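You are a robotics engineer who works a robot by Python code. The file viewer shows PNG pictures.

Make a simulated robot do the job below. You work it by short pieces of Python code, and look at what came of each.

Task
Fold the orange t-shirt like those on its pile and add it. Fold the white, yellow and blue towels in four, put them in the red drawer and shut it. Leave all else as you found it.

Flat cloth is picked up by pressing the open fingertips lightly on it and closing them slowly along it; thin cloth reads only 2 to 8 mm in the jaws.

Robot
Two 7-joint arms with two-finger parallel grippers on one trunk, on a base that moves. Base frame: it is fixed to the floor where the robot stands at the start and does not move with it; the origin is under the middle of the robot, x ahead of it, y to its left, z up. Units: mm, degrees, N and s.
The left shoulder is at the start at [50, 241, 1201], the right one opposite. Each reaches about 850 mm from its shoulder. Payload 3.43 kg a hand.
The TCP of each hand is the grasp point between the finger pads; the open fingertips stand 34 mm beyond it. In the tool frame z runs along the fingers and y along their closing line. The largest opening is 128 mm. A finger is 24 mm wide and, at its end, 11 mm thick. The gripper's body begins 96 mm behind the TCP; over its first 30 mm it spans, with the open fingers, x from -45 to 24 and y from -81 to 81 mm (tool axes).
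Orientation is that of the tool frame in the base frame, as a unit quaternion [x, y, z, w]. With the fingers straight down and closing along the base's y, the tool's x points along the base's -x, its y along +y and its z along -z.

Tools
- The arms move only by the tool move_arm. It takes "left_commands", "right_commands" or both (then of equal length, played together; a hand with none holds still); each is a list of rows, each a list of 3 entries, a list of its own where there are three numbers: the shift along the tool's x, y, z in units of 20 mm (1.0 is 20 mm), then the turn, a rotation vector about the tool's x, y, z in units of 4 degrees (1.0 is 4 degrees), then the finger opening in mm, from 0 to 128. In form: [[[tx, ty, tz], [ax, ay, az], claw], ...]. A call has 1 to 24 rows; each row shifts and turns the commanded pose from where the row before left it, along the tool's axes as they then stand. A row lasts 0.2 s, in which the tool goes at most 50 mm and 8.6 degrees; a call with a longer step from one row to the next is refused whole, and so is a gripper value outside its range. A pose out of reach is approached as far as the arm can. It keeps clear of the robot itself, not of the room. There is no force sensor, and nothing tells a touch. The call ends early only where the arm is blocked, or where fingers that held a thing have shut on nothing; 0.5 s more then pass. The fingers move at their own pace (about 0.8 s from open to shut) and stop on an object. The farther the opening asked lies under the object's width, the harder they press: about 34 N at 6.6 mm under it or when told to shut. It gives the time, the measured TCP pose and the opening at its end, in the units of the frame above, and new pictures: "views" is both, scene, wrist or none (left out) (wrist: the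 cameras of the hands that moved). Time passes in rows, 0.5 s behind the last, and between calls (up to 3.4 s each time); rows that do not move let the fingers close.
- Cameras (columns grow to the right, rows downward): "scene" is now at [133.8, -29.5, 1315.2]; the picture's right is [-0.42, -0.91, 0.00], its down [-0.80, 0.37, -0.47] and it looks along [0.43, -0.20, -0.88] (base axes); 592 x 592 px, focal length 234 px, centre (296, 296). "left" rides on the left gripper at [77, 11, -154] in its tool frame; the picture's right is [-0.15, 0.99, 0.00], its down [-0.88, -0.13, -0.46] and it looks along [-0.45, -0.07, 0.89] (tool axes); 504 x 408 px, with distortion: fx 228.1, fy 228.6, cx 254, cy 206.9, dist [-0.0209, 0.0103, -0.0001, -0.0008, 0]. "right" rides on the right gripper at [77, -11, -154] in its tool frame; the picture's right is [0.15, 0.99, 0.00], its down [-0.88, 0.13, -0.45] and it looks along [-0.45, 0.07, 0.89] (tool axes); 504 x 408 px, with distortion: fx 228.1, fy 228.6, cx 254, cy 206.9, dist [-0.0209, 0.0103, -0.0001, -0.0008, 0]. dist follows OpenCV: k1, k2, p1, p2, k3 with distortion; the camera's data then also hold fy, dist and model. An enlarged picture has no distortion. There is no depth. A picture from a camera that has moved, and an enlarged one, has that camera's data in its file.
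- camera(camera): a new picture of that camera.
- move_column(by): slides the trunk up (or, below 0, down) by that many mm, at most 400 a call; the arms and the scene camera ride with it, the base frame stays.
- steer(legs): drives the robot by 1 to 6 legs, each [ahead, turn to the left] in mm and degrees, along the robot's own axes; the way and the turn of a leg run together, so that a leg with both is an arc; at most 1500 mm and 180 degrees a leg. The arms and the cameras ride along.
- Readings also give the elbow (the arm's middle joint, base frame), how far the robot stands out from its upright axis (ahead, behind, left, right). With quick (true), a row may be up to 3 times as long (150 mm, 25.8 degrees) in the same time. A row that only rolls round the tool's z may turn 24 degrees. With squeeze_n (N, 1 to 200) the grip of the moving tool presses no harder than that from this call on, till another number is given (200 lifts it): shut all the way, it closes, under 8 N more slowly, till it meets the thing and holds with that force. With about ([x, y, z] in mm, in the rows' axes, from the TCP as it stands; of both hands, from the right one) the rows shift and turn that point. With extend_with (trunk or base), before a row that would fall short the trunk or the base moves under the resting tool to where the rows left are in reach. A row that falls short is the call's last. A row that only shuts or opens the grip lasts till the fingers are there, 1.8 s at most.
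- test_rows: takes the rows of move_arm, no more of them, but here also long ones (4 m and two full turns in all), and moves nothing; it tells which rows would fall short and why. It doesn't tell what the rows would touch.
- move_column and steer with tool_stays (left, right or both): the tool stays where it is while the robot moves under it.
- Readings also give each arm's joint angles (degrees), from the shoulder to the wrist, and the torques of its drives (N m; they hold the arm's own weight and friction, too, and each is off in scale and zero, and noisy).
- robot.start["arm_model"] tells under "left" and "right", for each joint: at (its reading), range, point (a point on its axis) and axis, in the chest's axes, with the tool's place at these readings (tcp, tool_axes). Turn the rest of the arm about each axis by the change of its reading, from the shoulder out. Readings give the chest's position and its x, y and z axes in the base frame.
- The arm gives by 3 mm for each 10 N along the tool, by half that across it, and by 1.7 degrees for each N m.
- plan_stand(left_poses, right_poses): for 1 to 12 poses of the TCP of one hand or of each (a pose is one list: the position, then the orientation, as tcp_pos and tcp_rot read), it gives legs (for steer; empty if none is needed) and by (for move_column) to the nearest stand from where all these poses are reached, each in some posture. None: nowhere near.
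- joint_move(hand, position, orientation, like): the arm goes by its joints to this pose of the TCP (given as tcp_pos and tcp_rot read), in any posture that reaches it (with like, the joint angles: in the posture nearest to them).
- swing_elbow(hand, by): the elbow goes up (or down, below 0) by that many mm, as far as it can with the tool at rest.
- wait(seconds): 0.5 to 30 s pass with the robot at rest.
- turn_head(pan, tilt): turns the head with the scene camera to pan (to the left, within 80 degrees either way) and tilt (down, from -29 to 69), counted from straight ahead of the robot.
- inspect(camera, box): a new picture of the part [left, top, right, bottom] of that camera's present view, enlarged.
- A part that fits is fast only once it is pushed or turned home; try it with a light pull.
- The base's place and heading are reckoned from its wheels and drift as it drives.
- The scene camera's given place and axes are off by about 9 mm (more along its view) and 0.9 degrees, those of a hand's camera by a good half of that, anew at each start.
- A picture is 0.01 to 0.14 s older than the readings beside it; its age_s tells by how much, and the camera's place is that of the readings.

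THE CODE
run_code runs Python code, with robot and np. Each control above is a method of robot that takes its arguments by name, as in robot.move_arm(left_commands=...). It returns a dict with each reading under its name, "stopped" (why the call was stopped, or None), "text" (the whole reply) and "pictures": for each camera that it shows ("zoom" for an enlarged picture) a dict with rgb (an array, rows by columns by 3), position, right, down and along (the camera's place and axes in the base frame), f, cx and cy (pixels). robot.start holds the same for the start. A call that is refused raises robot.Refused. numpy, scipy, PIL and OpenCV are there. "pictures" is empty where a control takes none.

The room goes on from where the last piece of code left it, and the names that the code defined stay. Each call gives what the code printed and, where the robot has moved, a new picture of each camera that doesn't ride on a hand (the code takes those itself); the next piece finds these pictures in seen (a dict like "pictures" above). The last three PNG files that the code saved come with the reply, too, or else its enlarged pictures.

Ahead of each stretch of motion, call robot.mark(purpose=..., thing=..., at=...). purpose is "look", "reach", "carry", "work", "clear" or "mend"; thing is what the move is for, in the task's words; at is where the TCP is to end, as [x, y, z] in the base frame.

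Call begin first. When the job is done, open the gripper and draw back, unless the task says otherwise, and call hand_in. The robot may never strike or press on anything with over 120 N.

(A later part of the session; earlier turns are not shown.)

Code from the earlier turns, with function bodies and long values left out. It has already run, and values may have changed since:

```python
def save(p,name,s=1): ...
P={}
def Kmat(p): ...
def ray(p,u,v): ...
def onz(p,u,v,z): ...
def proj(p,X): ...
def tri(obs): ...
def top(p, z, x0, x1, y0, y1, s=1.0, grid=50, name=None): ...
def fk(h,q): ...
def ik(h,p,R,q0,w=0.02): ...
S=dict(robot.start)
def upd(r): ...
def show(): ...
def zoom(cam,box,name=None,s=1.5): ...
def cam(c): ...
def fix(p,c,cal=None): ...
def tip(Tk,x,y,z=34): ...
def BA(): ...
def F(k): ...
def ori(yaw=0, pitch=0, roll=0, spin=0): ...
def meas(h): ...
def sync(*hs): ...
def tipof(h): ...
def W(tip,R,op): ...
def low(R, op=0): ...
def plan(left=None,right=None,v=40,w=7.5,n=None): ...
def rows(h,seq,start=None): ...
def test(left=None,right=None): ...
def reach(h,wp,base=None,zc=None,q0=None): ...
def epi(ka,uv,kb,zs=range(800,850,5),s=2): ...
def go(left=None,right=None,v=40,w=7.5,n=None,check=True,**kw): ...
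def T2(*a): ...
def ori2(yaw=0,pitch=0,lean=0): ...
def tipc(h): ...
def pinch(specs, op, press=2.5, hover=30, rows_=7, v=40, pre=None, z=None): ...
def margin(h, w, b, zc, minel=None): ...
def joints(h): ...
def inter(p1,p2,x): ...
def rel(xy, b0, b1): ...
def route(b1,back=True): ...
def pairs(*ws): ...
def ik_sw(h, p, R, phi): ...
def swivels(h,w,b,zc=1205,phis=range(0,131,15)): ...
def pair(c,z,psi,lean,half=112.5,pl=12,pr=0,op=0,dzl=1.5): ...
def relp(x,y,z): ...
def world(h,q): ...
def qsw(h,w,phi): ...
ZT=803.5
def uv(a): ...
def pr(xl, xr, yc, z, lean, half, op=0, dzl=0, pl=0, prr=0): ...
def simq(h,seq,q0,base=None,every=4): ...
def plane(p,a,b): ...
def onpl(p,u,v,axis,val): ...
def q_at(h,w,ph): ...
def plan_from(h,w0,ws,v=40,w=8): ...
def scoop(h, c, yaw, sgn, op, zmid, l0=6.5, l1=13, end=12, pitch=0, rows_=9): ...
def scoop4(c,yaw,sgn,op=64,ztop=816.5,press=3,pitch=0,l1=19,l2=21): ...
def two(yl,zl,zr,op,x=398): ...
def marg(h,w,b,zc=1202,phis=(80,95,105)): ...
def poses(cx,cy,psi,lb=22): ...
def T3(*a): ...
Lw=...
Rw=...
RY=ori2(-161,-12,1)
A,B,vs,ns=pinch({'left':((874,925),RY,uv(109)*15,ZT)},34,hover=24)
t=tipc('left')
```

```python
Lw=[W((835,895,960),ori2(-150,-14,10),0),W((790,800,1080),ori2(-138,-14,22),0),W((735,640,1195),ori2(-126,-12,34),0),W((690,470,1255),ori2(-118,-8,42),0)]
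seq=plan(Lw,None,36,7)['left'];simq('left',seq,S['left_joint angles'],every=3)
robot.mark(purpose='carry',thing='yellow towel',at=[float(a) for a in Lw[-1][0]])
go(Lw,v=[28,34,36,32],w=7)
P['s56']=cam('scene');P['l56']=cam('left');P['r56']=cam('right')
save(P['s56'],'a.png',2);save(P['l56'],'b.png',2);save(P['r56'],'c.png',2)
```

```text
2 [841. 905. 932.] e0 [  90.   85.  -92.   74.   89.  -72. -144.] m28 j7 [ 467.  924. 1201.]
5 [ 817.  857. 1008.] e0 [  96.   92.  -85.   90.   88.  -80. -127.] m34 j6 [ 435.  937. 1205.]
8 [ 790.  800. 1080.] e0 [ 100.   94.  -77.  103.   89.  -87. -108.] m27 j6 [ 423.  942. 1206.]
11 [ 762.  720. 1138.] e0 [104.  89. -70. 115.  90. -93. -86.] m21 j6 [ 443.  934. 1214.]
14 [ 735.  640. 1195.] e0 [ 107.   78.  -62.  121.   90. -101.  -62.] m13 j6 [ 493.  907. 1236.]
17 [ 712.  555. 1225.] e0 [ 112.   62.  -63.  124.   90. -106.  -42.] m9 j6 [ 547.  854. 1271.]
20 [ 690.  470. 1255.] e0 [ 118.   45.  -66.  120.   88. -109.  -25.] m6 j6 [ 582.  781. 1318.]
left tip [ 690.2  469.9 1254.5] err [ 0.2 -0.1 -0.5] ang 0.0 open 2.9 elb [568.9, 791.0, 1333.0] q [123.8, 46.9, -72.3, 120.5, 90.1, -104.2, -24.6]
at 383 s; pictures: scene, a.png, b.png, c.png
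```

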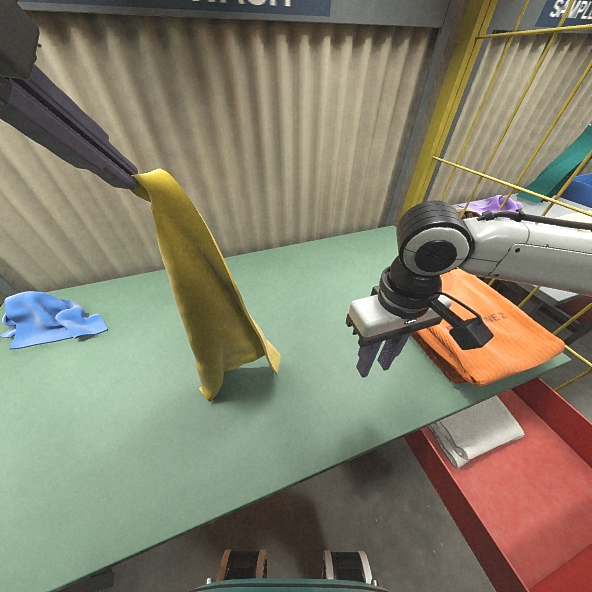

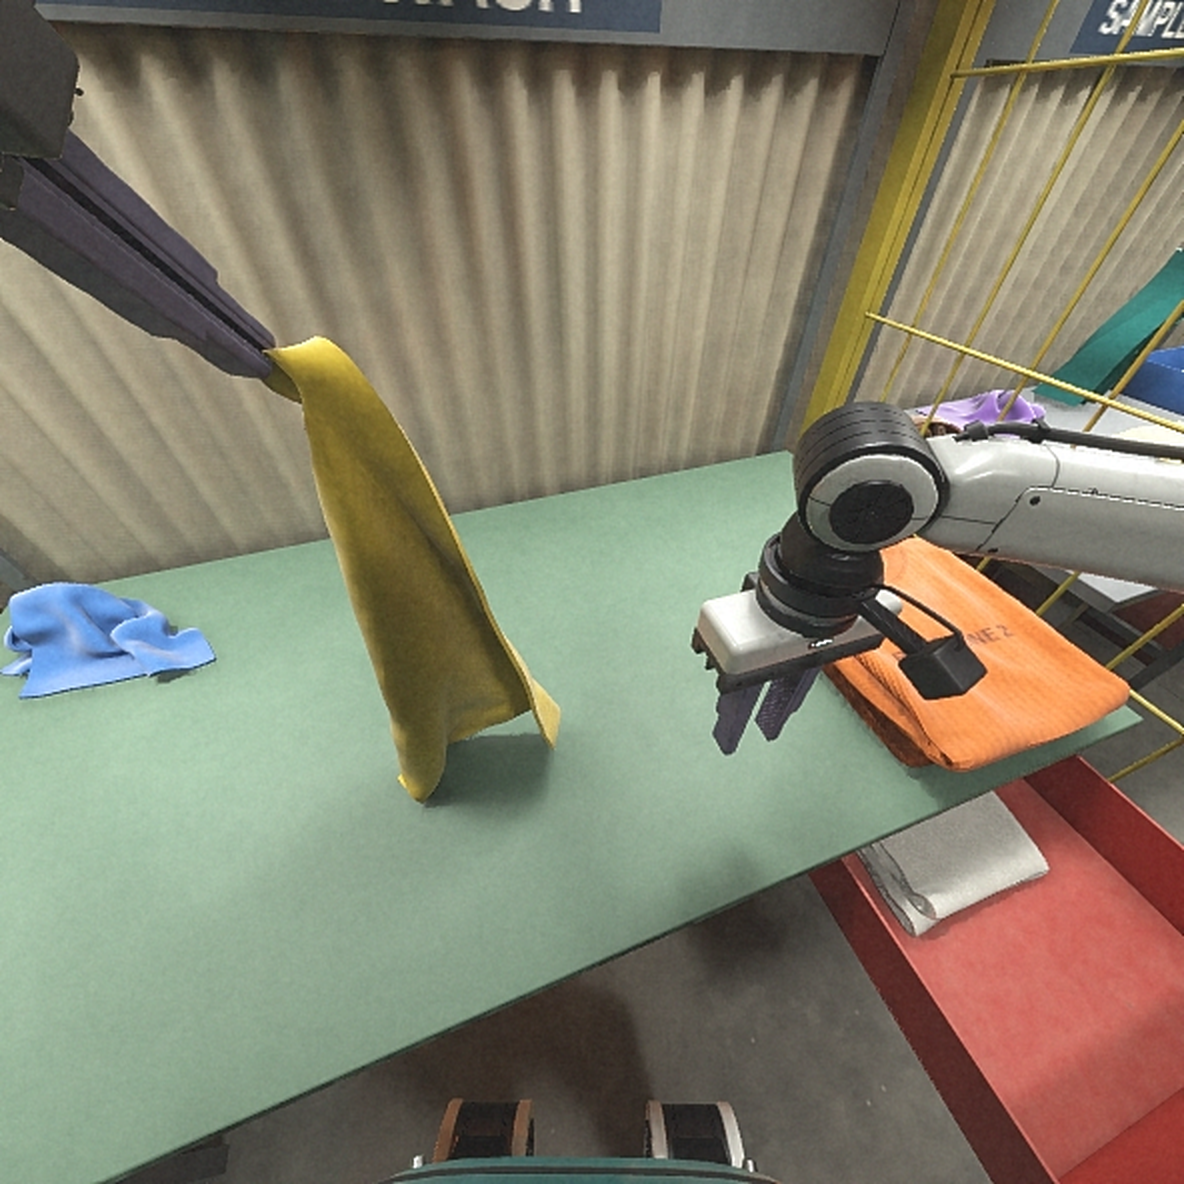

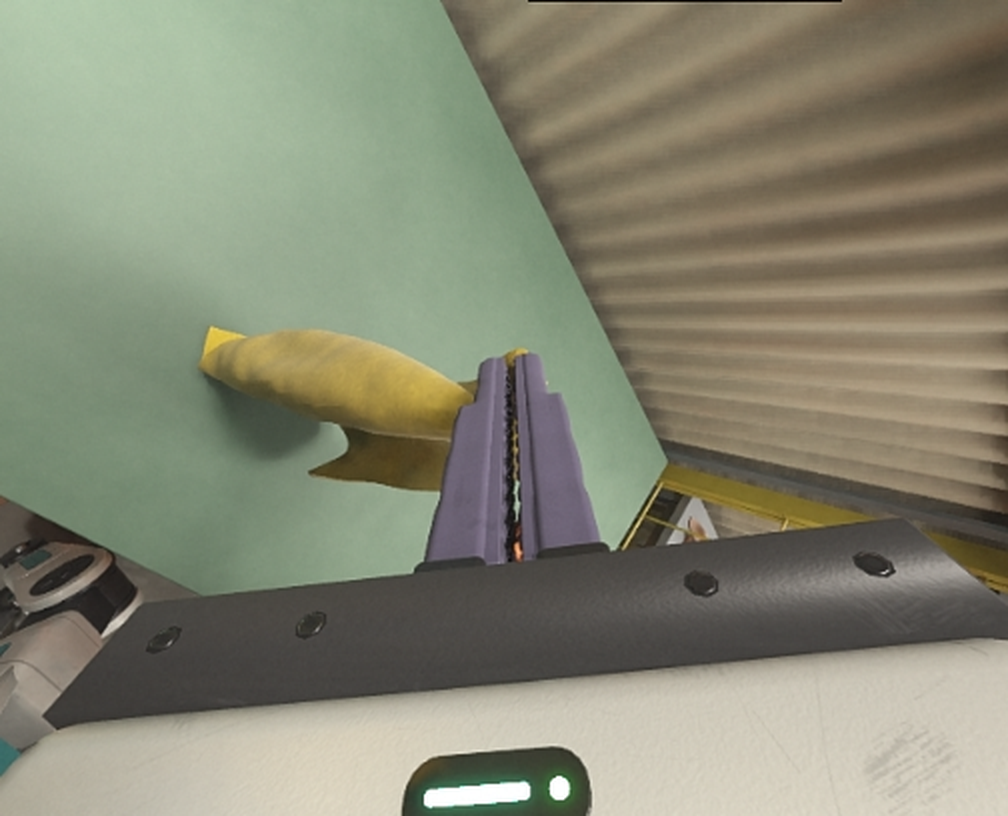

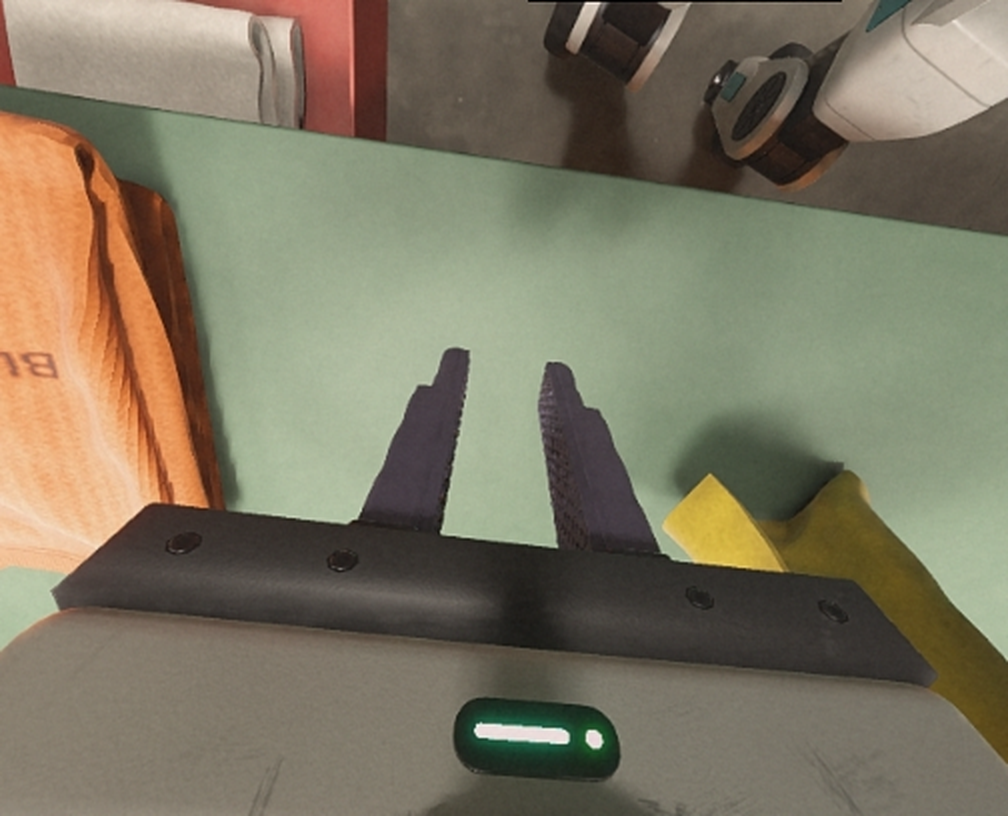

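```python
print('P3',T2(('s56',555,748),('l56',308,473),('r56',711,474)))
print('turn',T2(('s56',561,712),('r56',664,526)))
print('diag',T2(('s56',399,778),('l56',209,326)))
print('foot',T2(('s56',422,801),('l56',199,366),('r56',848,472)))
P['z56']=zoom('scene',[170,290,310,430],'a.png',1.7)
P['rz56']=zoom('right',[310,210,450,320],'b.png',2)
P['lz56']=zoom('left',[85,140,255,270],'c.png',2)
```

```text
P3 (array([610. , 338.4, 861.8]), [1.1, 0.6, 0.7])
turn (array([658.1, 319.8, 858.8]), [4.0, 4.0])
diag (array([660.6, 516.8, 806. ]), [0.7, 0.7])
foot (array([623.7, 492.4, 806.1]), [1.3, 0.8, 0.8])
at 387 s; pictures: a.png, b.png, c.png
```

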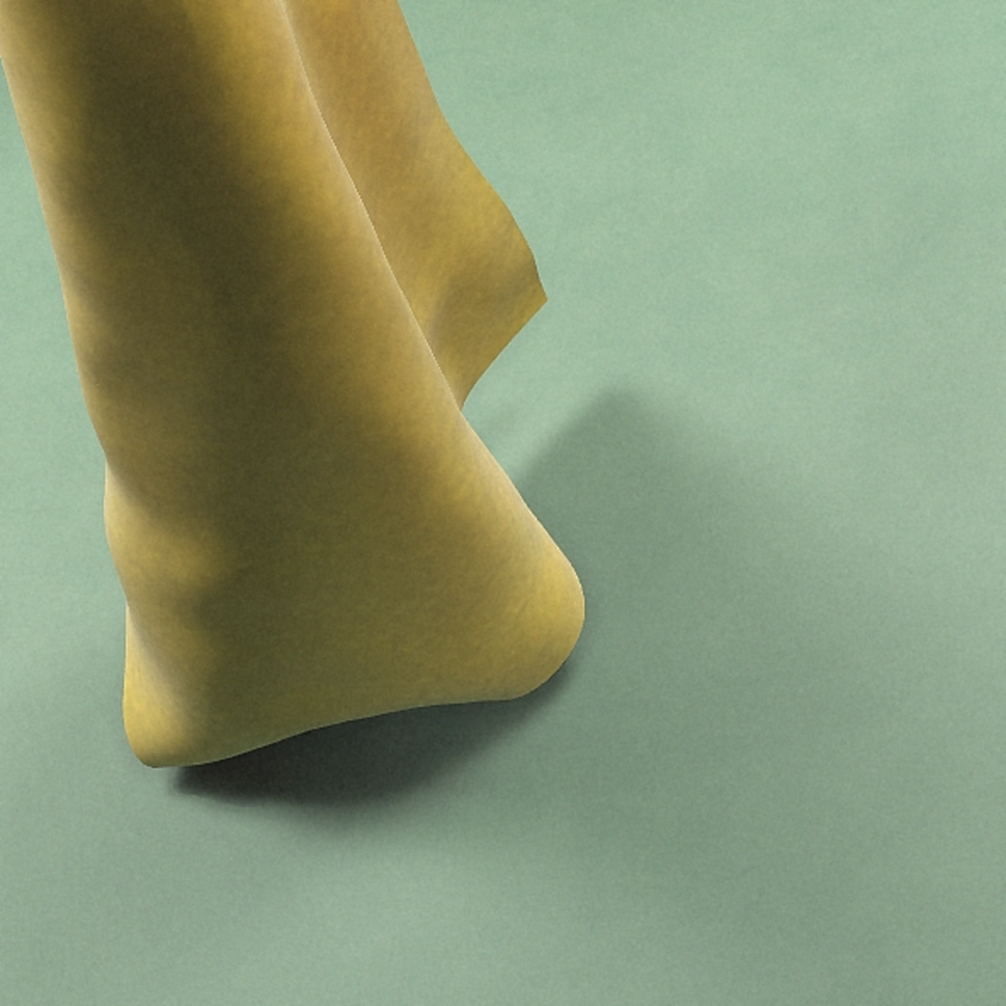

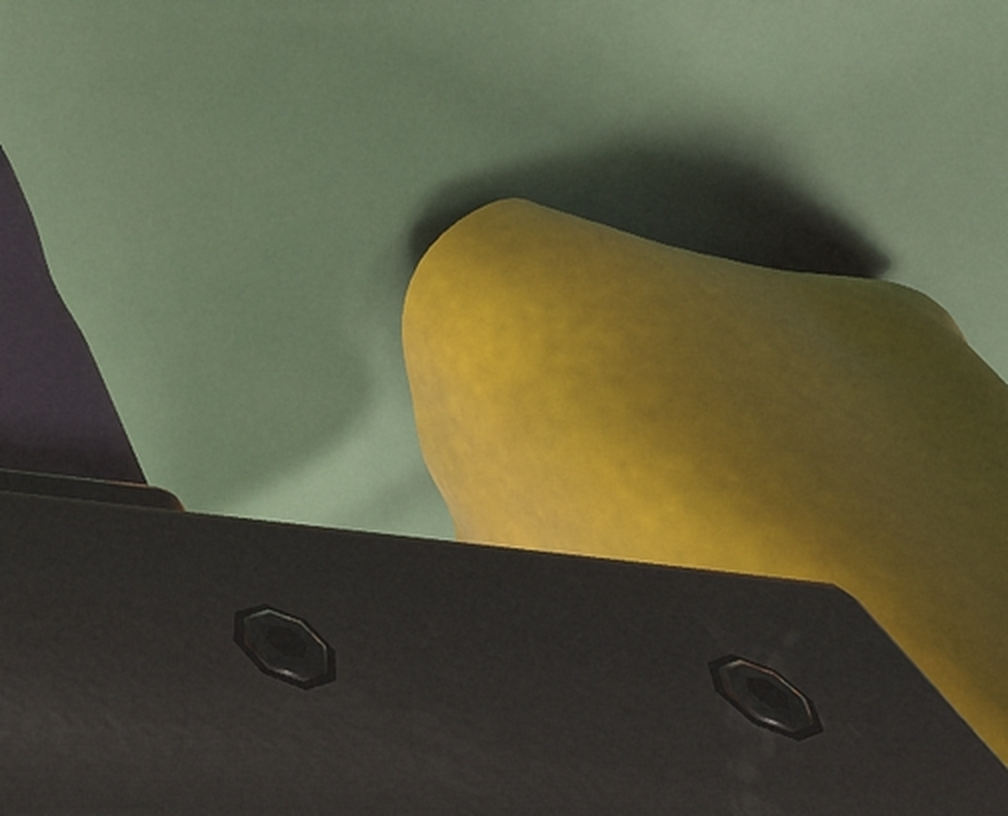

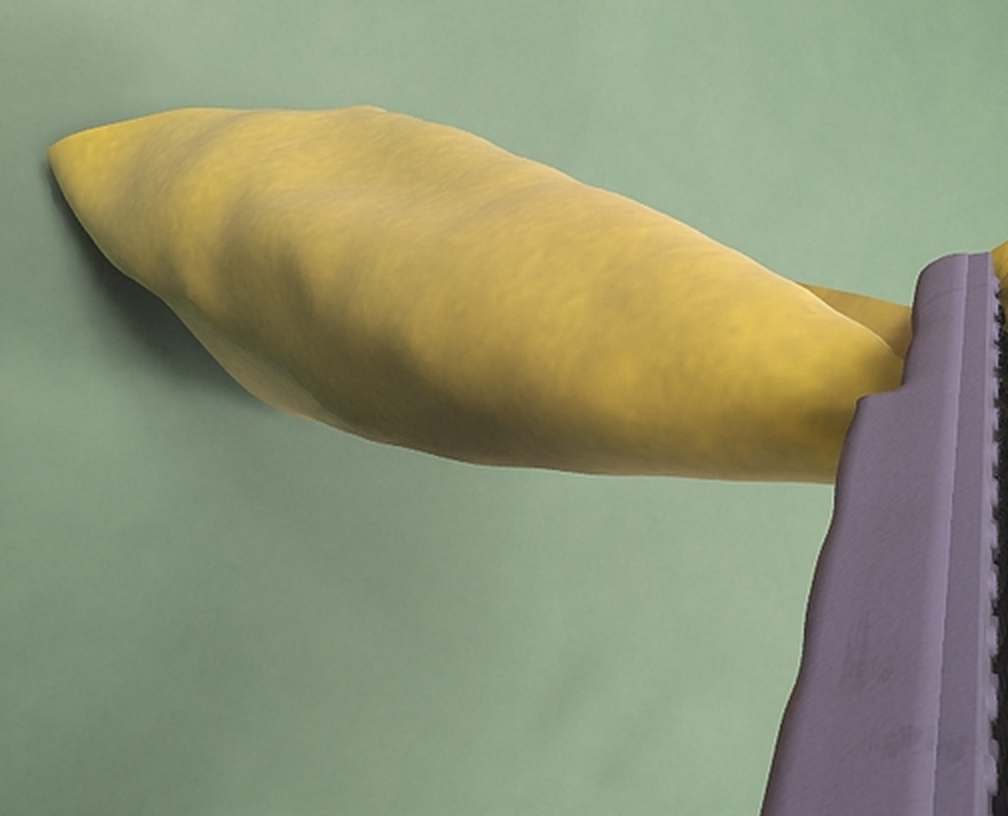

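```python
P['s57']=cam('scene');P['l57']=cam('left');P['r57']=cam('right')
P['z57']=zoom('scene',[90,150,360,420],'a.png',1.7);save(P['l57'],'b.png',2);save(P['r57'],'c.png',2)
```

```text
at 387 s; pictures: a.png, b.png, c.png
```

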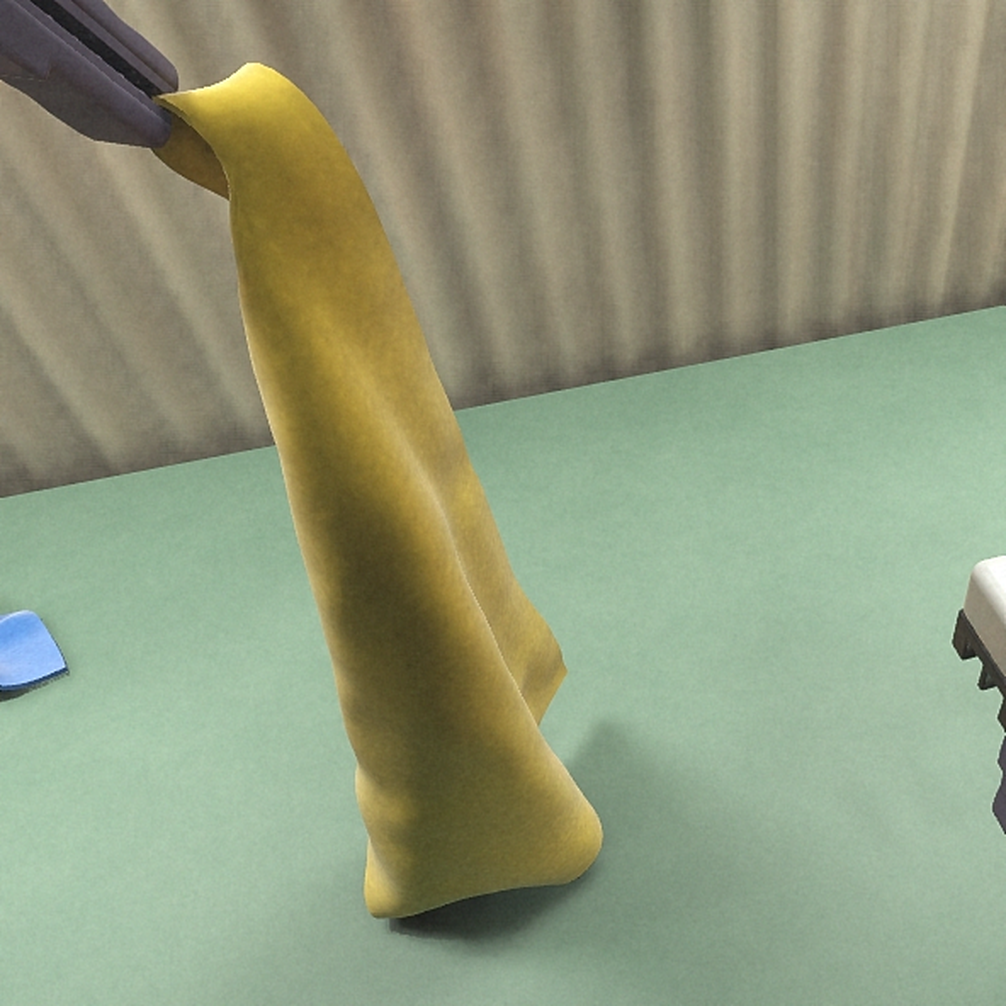

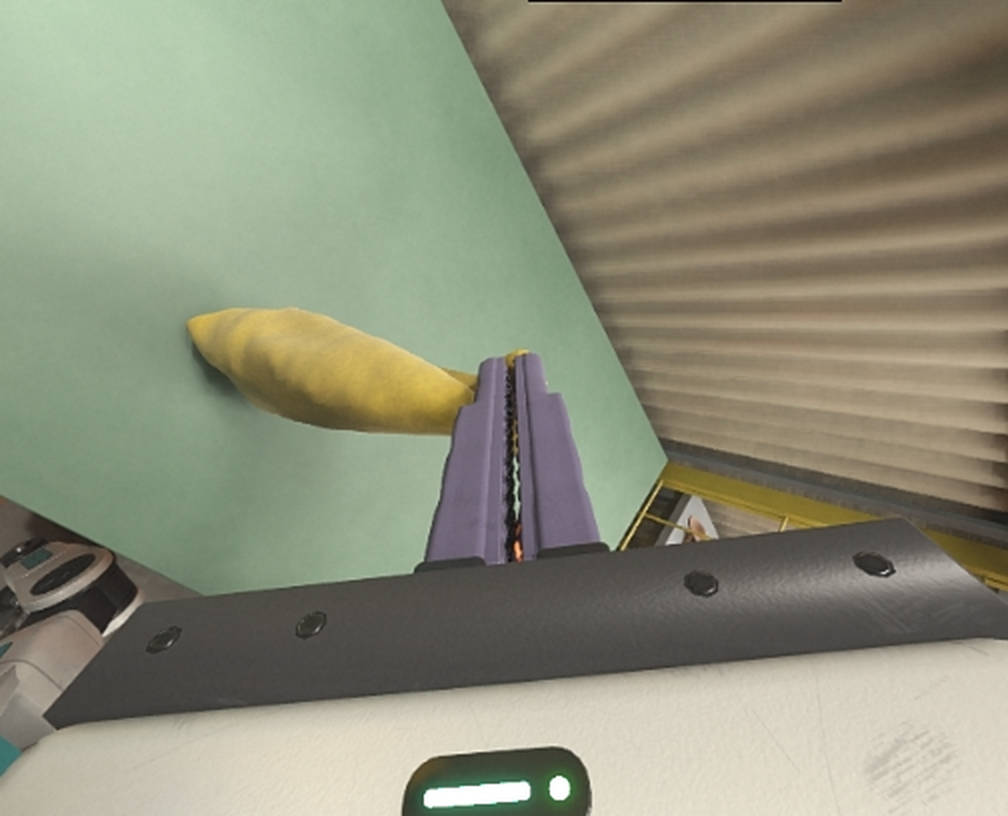

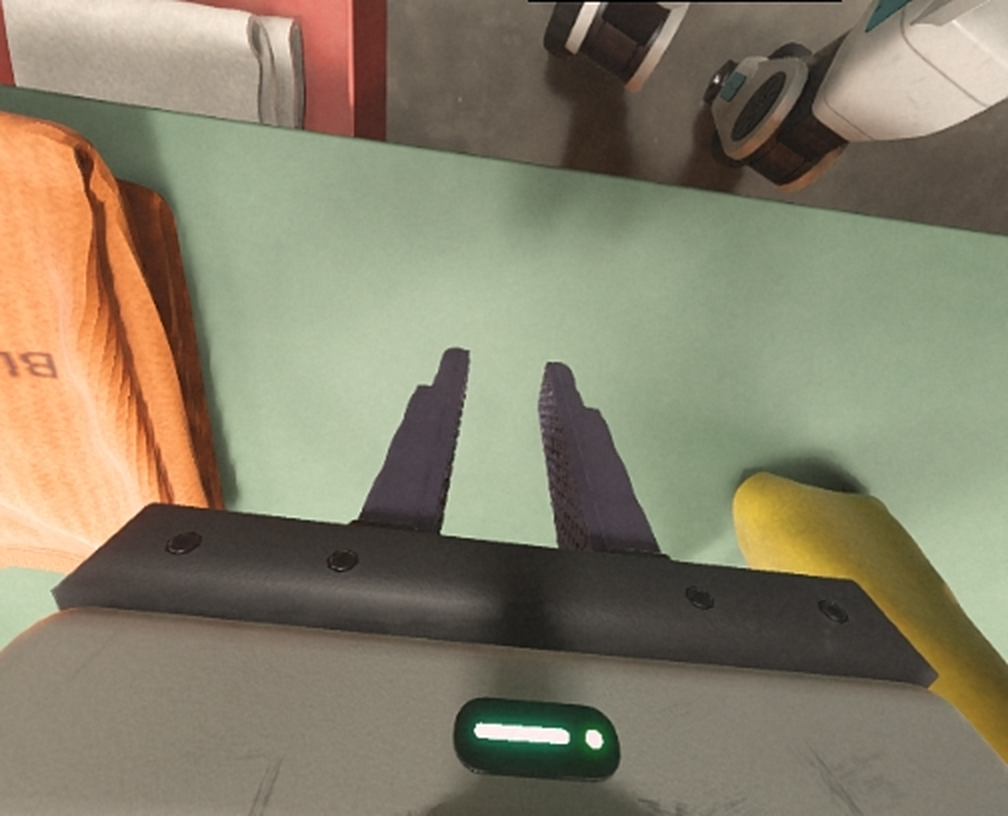

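```python
for z in(835,850,865,880):
    X=onz(F('z57'),567/1.7,672/1.7,z);print(z,np.round(X),np.linalg.norm(X-tipof('left')).round())
print('lobe',T3(('z57',583,875,1.7),('r57',763,473,2)),'diag',T3(('z57',375,917,1.7),('l57',187,323,2),('r57',872,497,2)))
Lw=[W((655,432,1256),ori2(-118,-8,40),0),W((638,420,1243),ori2(-118,-8,39),0),W((650,448,1210),ori2(-118,-8,38),0),W((715,530,1160),ori2(-120,-6,36),0),W((775,605,1118),ori2(-122,-4,32),0)]
seq=plan(Lw,None,20,7)['left'];simq('left',seq,S['left_joint angles'],every=3)
print(robot.test_rows(left_commands=rows('left',seq))['text'])
```

```text
835 [776. 396. 835.] 435.0
850 [764. 395. 850.] 418.0
865 [751. 394. 865.] 401.0
880 [739. 394. 880.] 385.0
lobe (array([631., 411., 814.]), [0.6, 0.6]) diag (array([649., 534., 802.]), [4.5, 2.5, 2.6])
2 [ 655.  432. 1256.] e0 [ 127.   38.  -73.  118.   94. -106.  -17.] m9 j6 [ 573.  749. 1361.]
5 [ 642.  429. 1232.] e0 [ 126.   37.  -74.  122.   95. -105.  -13.] m10 j6 [ 576.  746. 1359.]
8 [ 661.  462. 1202.] e0 [ 122.   46.  -75.  127.   93. -102.  -17.] m12 j6 [ 574.  786. 1328.]
11 [ 693.  503. 1177.] e0 [117.  58. -76. 129.  89. -98. -28.] m14 j4 [ 557.  836. 1289.]
14 [ 725.  542. 1153.] e0 [113.  68. -77. 127.  87. -92. -41.] m16 j4 [ 532.  873. 1259.]
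17 [ 755.  580. 1132.] e0 [109.  74. -78. 122.  87. -88. -53.] m21 j4 [ 511.  894. 1239.]
19 [ 775.  605. 1118.] e0 [106.  77. -79. 118.  87. -86. -61.] m26 j4 [ 501.  902. 1230.]
every row is in reach
at 387 s; pictures: scene
```

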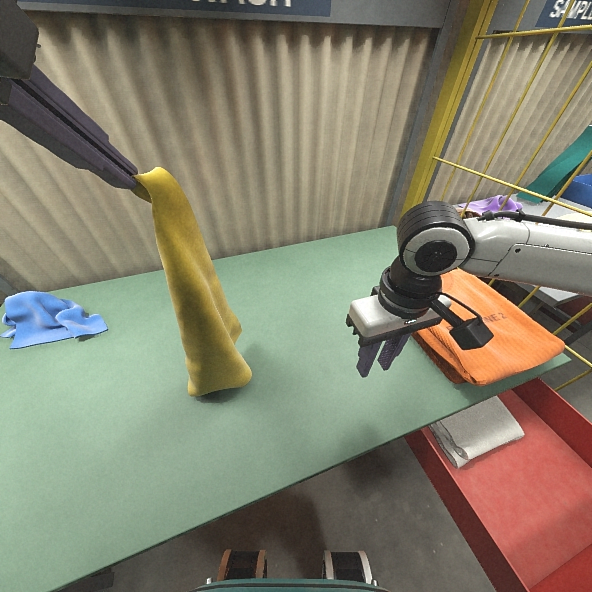

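```python
Lw=[W((658,436,1270),ori2(-118,-8,42),0),W((636,414,1262),ori2(-118,-8,41),0),W((648,440,1228),ori2(-118,-8,39),0),W((718,530,1165),ori2(-120,-6,36),0),W((780,608,1122),ori2(-122,-4,32),0)]
robot.mark(purpose='work',thing='yellow towel, lay out its lower end',at=[float(a) for a in Lw[-1][0]])
go(Lw,v=[17,14,16,22,20],w=7)
P['s58']=cam('scene');P['l58']=cam('left');P['r58']=cam('right')
P['z58']=zoom('scene',[70,190,340,460],'a.png',1.7);save(P['l58'],'b.png',2);save(P['r58'],'c.png',2)
```

```text
left tip [ 780.5  607.8 1121.6] err [ 0.4 -0.3 -0.5] ang 0.3 open 2.9 elb [499.0, 903.0, 1237.0] q [112.7, 76.9, -85.8, 116.7, 88.2, -84.4, -61.8]
at 391 s; pictures: scene, a.png, b.png, c.png
```

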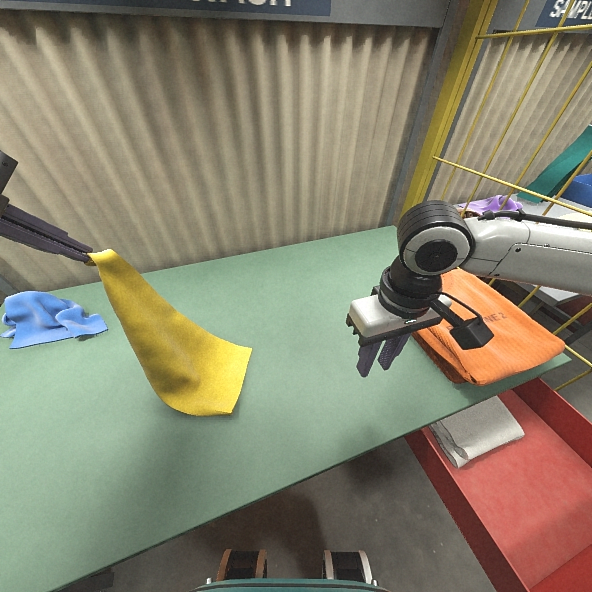

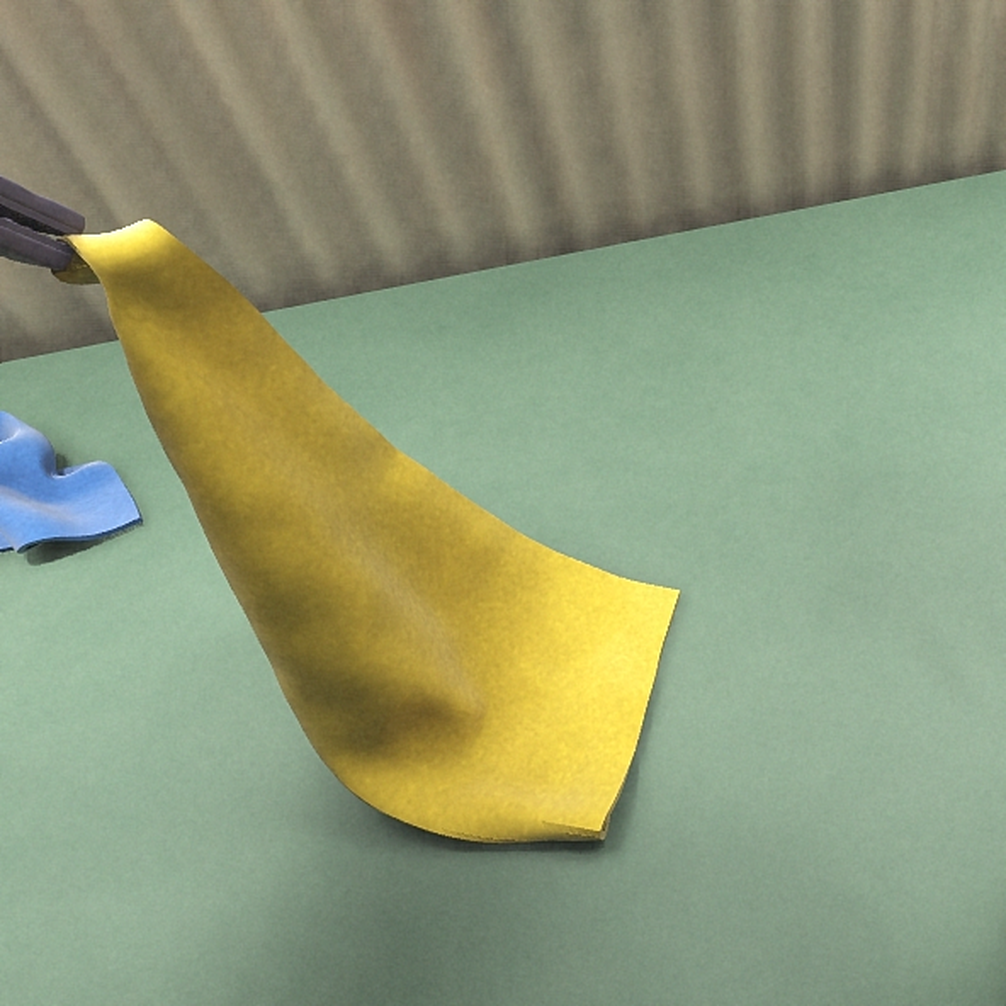

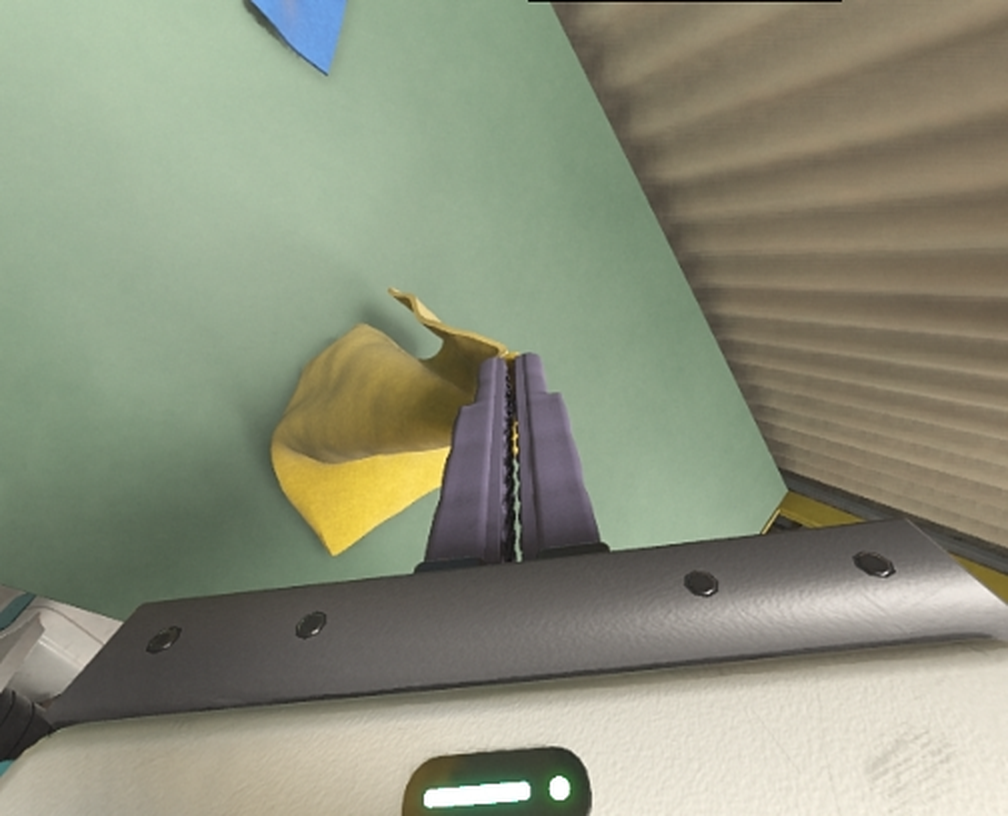

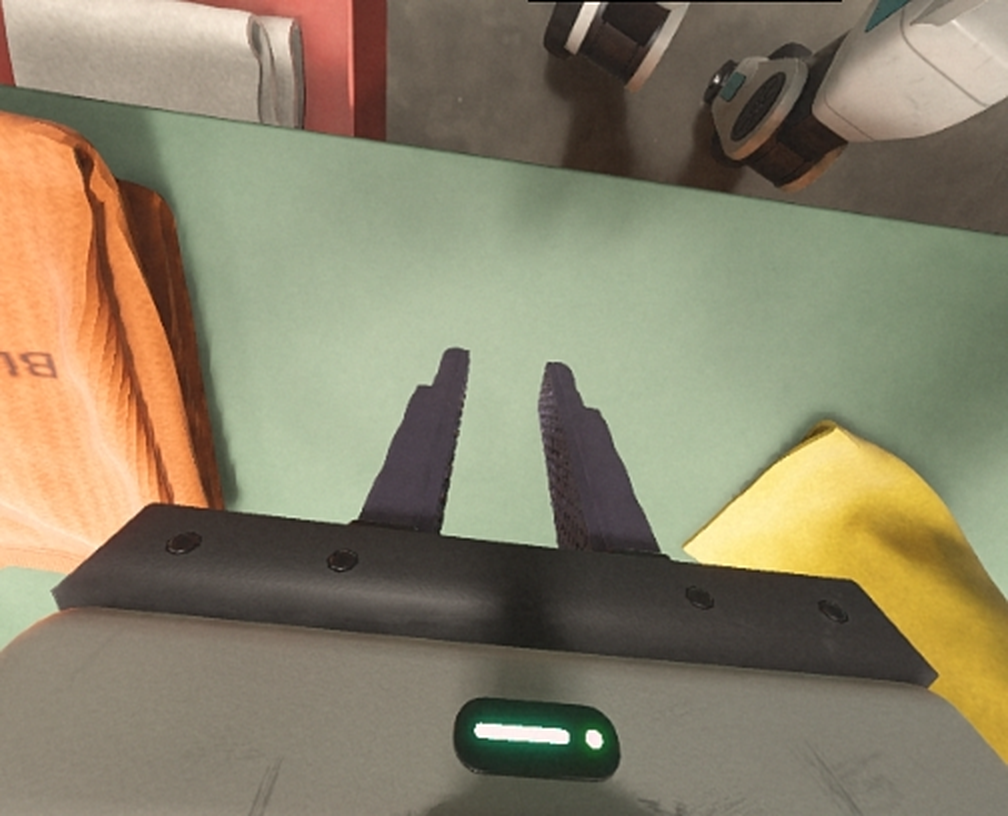

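```python
P['z59']=zoom('scene',[180,320,290,430],'a.png',1.7)
print(T3(('z58',680,591,1.7),('r58',683,548,2)))
top(F('z59'),804,520,780,320,580,3.5,25,'b.png');
P['rz59']=zoom('right',[330,195,450,295],'c.png',2)
```

```text
(array([734., 380., 799.]), [0.2, 0.2])
at 396 s; pictures: a.png, b.png, c.png
```

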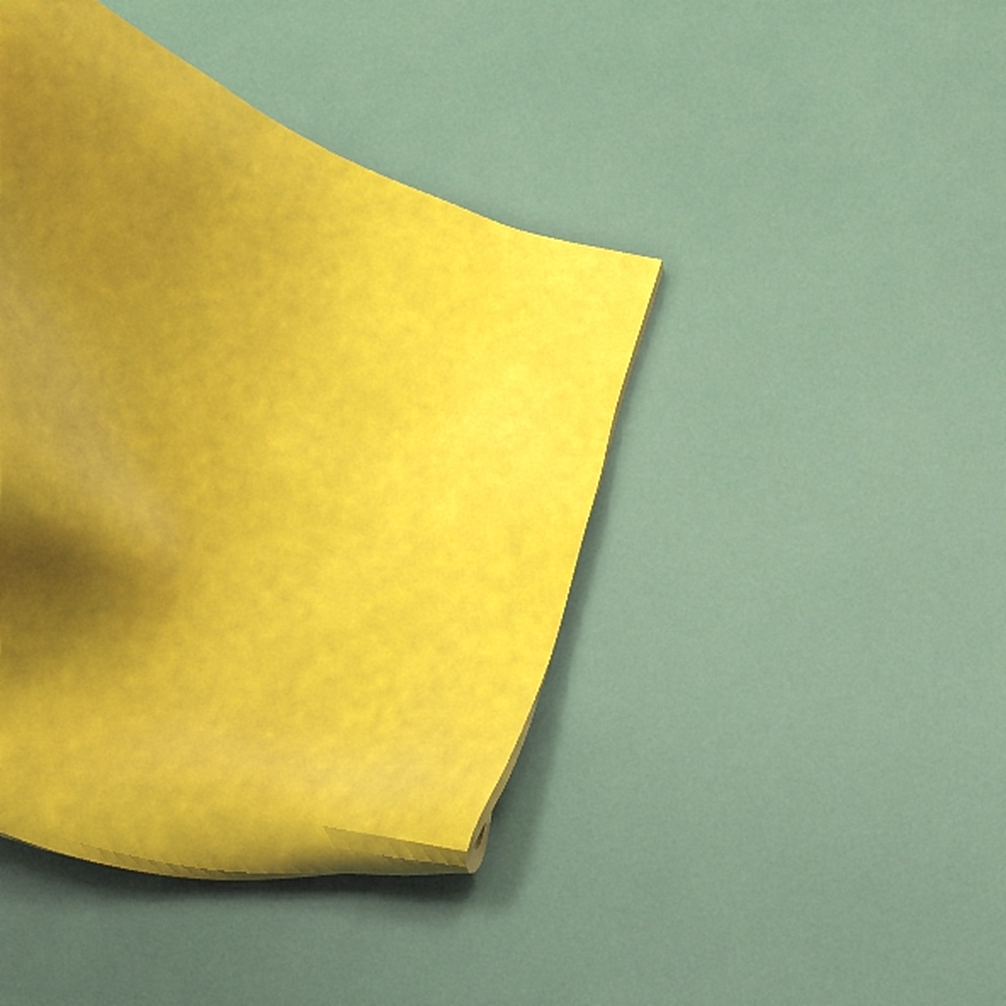

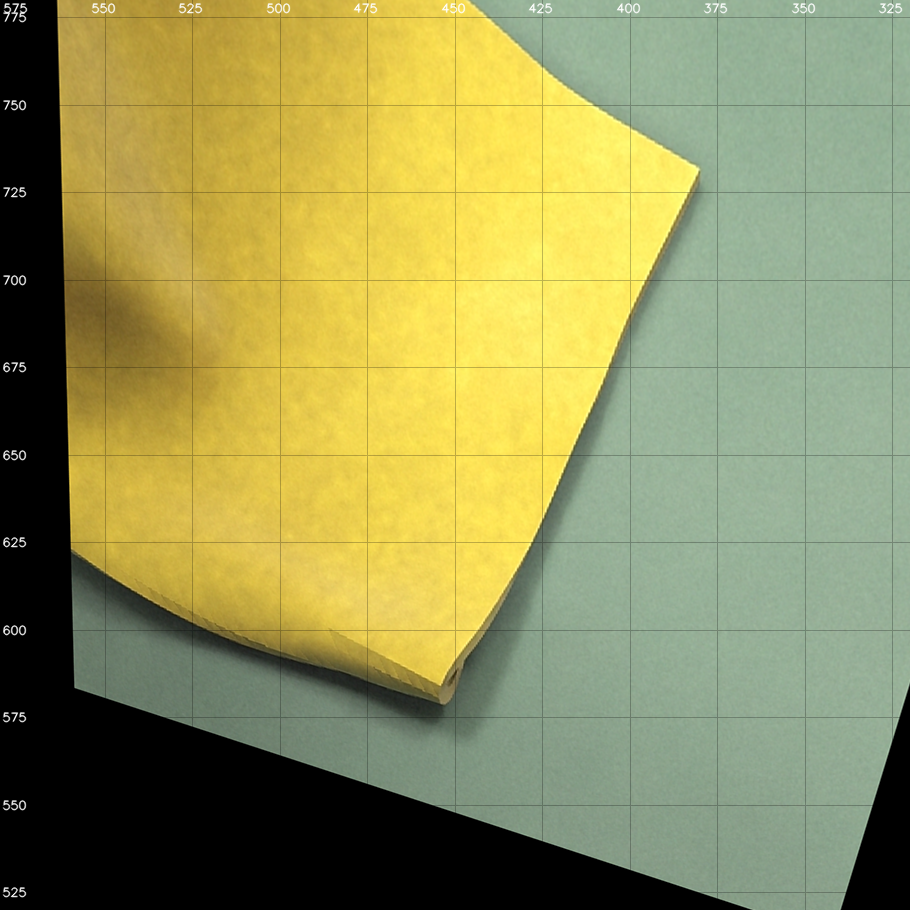

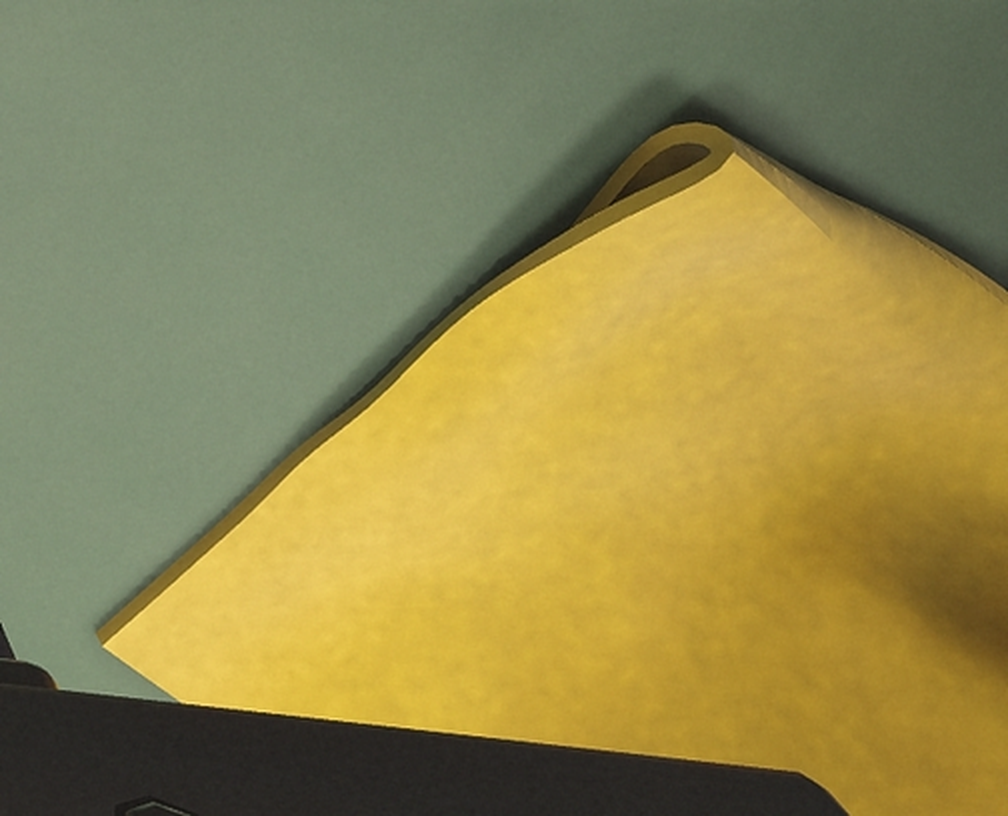

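```python
RR=ori2(62,10,0)
c=np.array([732,380.])+16*uv(62)+26*uv(152)
robot.mark(purpose='reach',thing='yellow towel, second corner',at=[*(c-6*uv(62)),838])
A,B,vs,ns=pinch({'right':(c,RR,uv(152)*15,ZT)},34,hover=26,pre={'right':[W((635,295,900),ori2(38,8,0),34)]})
go(**A,v=vs,w=8);go(**B,n=ns)
t=tipc('right')
go(None,[W(t+[0,0,35],RR,0)],v=20)
P['r60']=cam('right');save(P['r60'],'a.png',2);P['z60']=zoom('scene',[170,290,310,430],'b.png',1.5)
```

```text
right tip [716.6 406.3 805. ] err [ 0.1 -0.   1.9] ang 0.3 open 33.1 elb [475.0, 168.0, 1122.0] q [74.8, -10.2, -92.8, 52.4, 81.2, -71.4, -17.3]
right tip [705.9 412.8 805.1] err [1.4 0.1 2. ] ang 0.4 open 0.7 elb [474.0, 162.0, 1121.0] q [74.8, -9.1, -93.3, 56.9, 79.8, -71.4, -13.6]
right tip [704.  412.4 837.5] err [-0.4 -0.3 -0.6] ang 0.2 open 0.4 elb [478.0, 154.0, 1141.0] q [78.7, -8.0, -92.7, 60.4, 82.6, -73.9, -11.7]
at 403 s; pictures: scene, a.png, b.png
```

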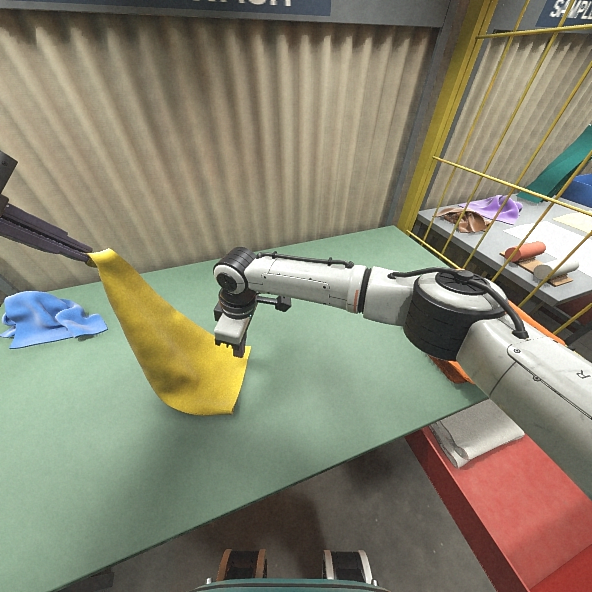

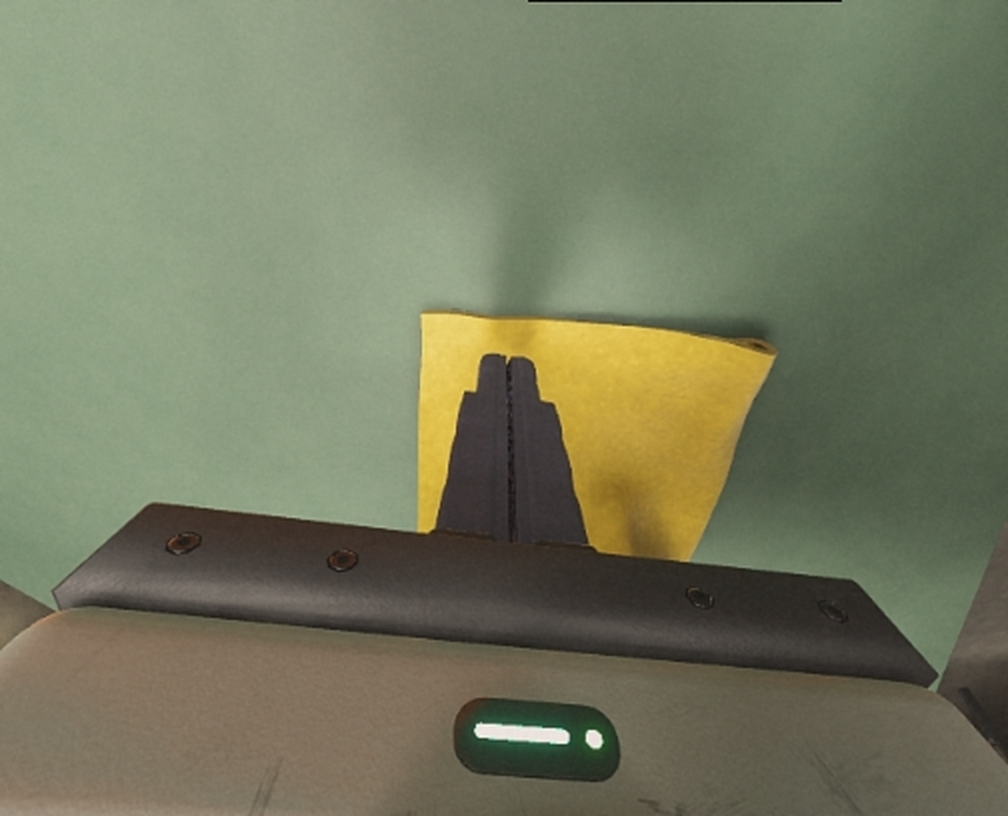

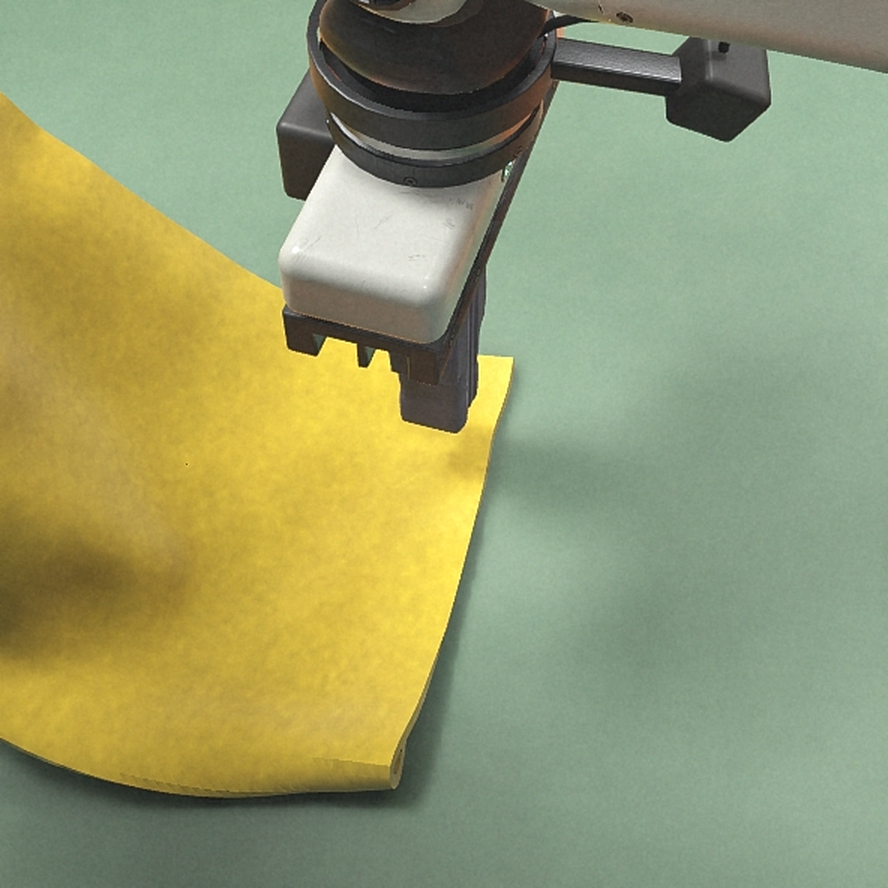

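```python
P3=onz(F('r60'),421/2,313/2,803.5)[:2];print(P3)
RR=ori2(62,5,0)
c=P3+22*uv(62)+27*uv(152)
robot.mark(purpose='mend',thing='yellow towel, second corner',at=[*(c-3*uv(62)),837])
A,B,vs,ns=pinch({'right':(c,RR,uv(152)*16,ZT-0.5)},36,press=3.2,hover=20)
go(**A,v=vs,n=[3,1,1]);go(**B,n=ns)
t=tipc('right')
if S['right_opening']>1.5: go(None,[W(t+[0,0,35],RR,0)],v=20)
P['r61']=cam('right');save(P['r61'],'a.png',2);P['z61']=zoom('scene',[170,290,310,430],'b.png',1.5)
```

```text
[737.4 383.3]
NOT MOVED (6 rows): right hand would fall short: row 3, 4, 5, 6 (row 3: the arm would meet the robot's body; short by 3.0 mm and 1.0 degrees; the last pose is in reach with the trunk moved by -50.0 mm; with extend_with the robot looks for a place from which the rows are in reach)
Traceback (most recent call last):
  File "code157", line 6, in <module>
    go(**A,v=vs,n=[3,1,1]);go(**B,n=ns)
    ~~^^^^^^^^^^^^^^^^^^^^
  File "code28", line 8, in go
    if 'every row is in reach' not in t: print('NOT MOVED (%d rows):'%len(idx),t); raise RuntimeError('unreachable')
                                                                                   ^^^^^^^^^^^^^^^^^^^^^^^^^^^^^^^^^
RuntimeError: unreachable
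at 403 s; pictures: scene
```

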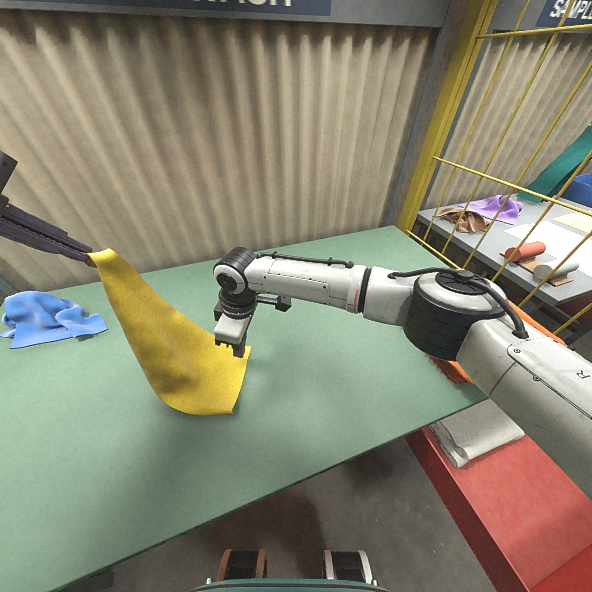

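```python
RR=ori2(62,12,0)
c=P3+26*uv(62)+27*uv(152)
A,B,vs,ns=pinch({'right':(c,RR,uv(152)*16,ZT-0.5)},36,press=3.2,hover=20)
go(**A,v=vs,n=[3,1,1]);go(**B,n=ns)
t=tipc('right')
if S['right_opening']>1.5: go(None,[W(t+[0,0,35],RR,0)],v=20)
P['r61']=cam('right');save(P['r61'],'a.png',2);P['z61']=zoom('scene',[170,290,310,430],'b.png',1.5)
```

```text
right tip [725.  419.8 805.5] err [-0.8  0.9  3.2] ang 0.2 open 36.4 elb [475.0, 176.0, 1121.0] q [74.6, -11.8, -92.5, 50.1, 81.4, -69.5, -18.2]
right tip [714.9 425.5 805.8] err [ 1.8 -0.3  3.4] ang 0.7 open 4.0 elb [474.0, 169.0, 1119.0] q [74.5, -10.4, -92.9, 54.8, 80.0, -69.3, -14.3]
right tip [712.9 425.9 836.6] err [-0.   0.1 -0.7] ang 0.3 open 4.0 elb [478.0, 162.0, 1138.0] q [77.8, -9.4, -92.0, 57.9, 82.2, -71.9, -12.6]
at 408 s; pictures: scene, a.png, b.png
```

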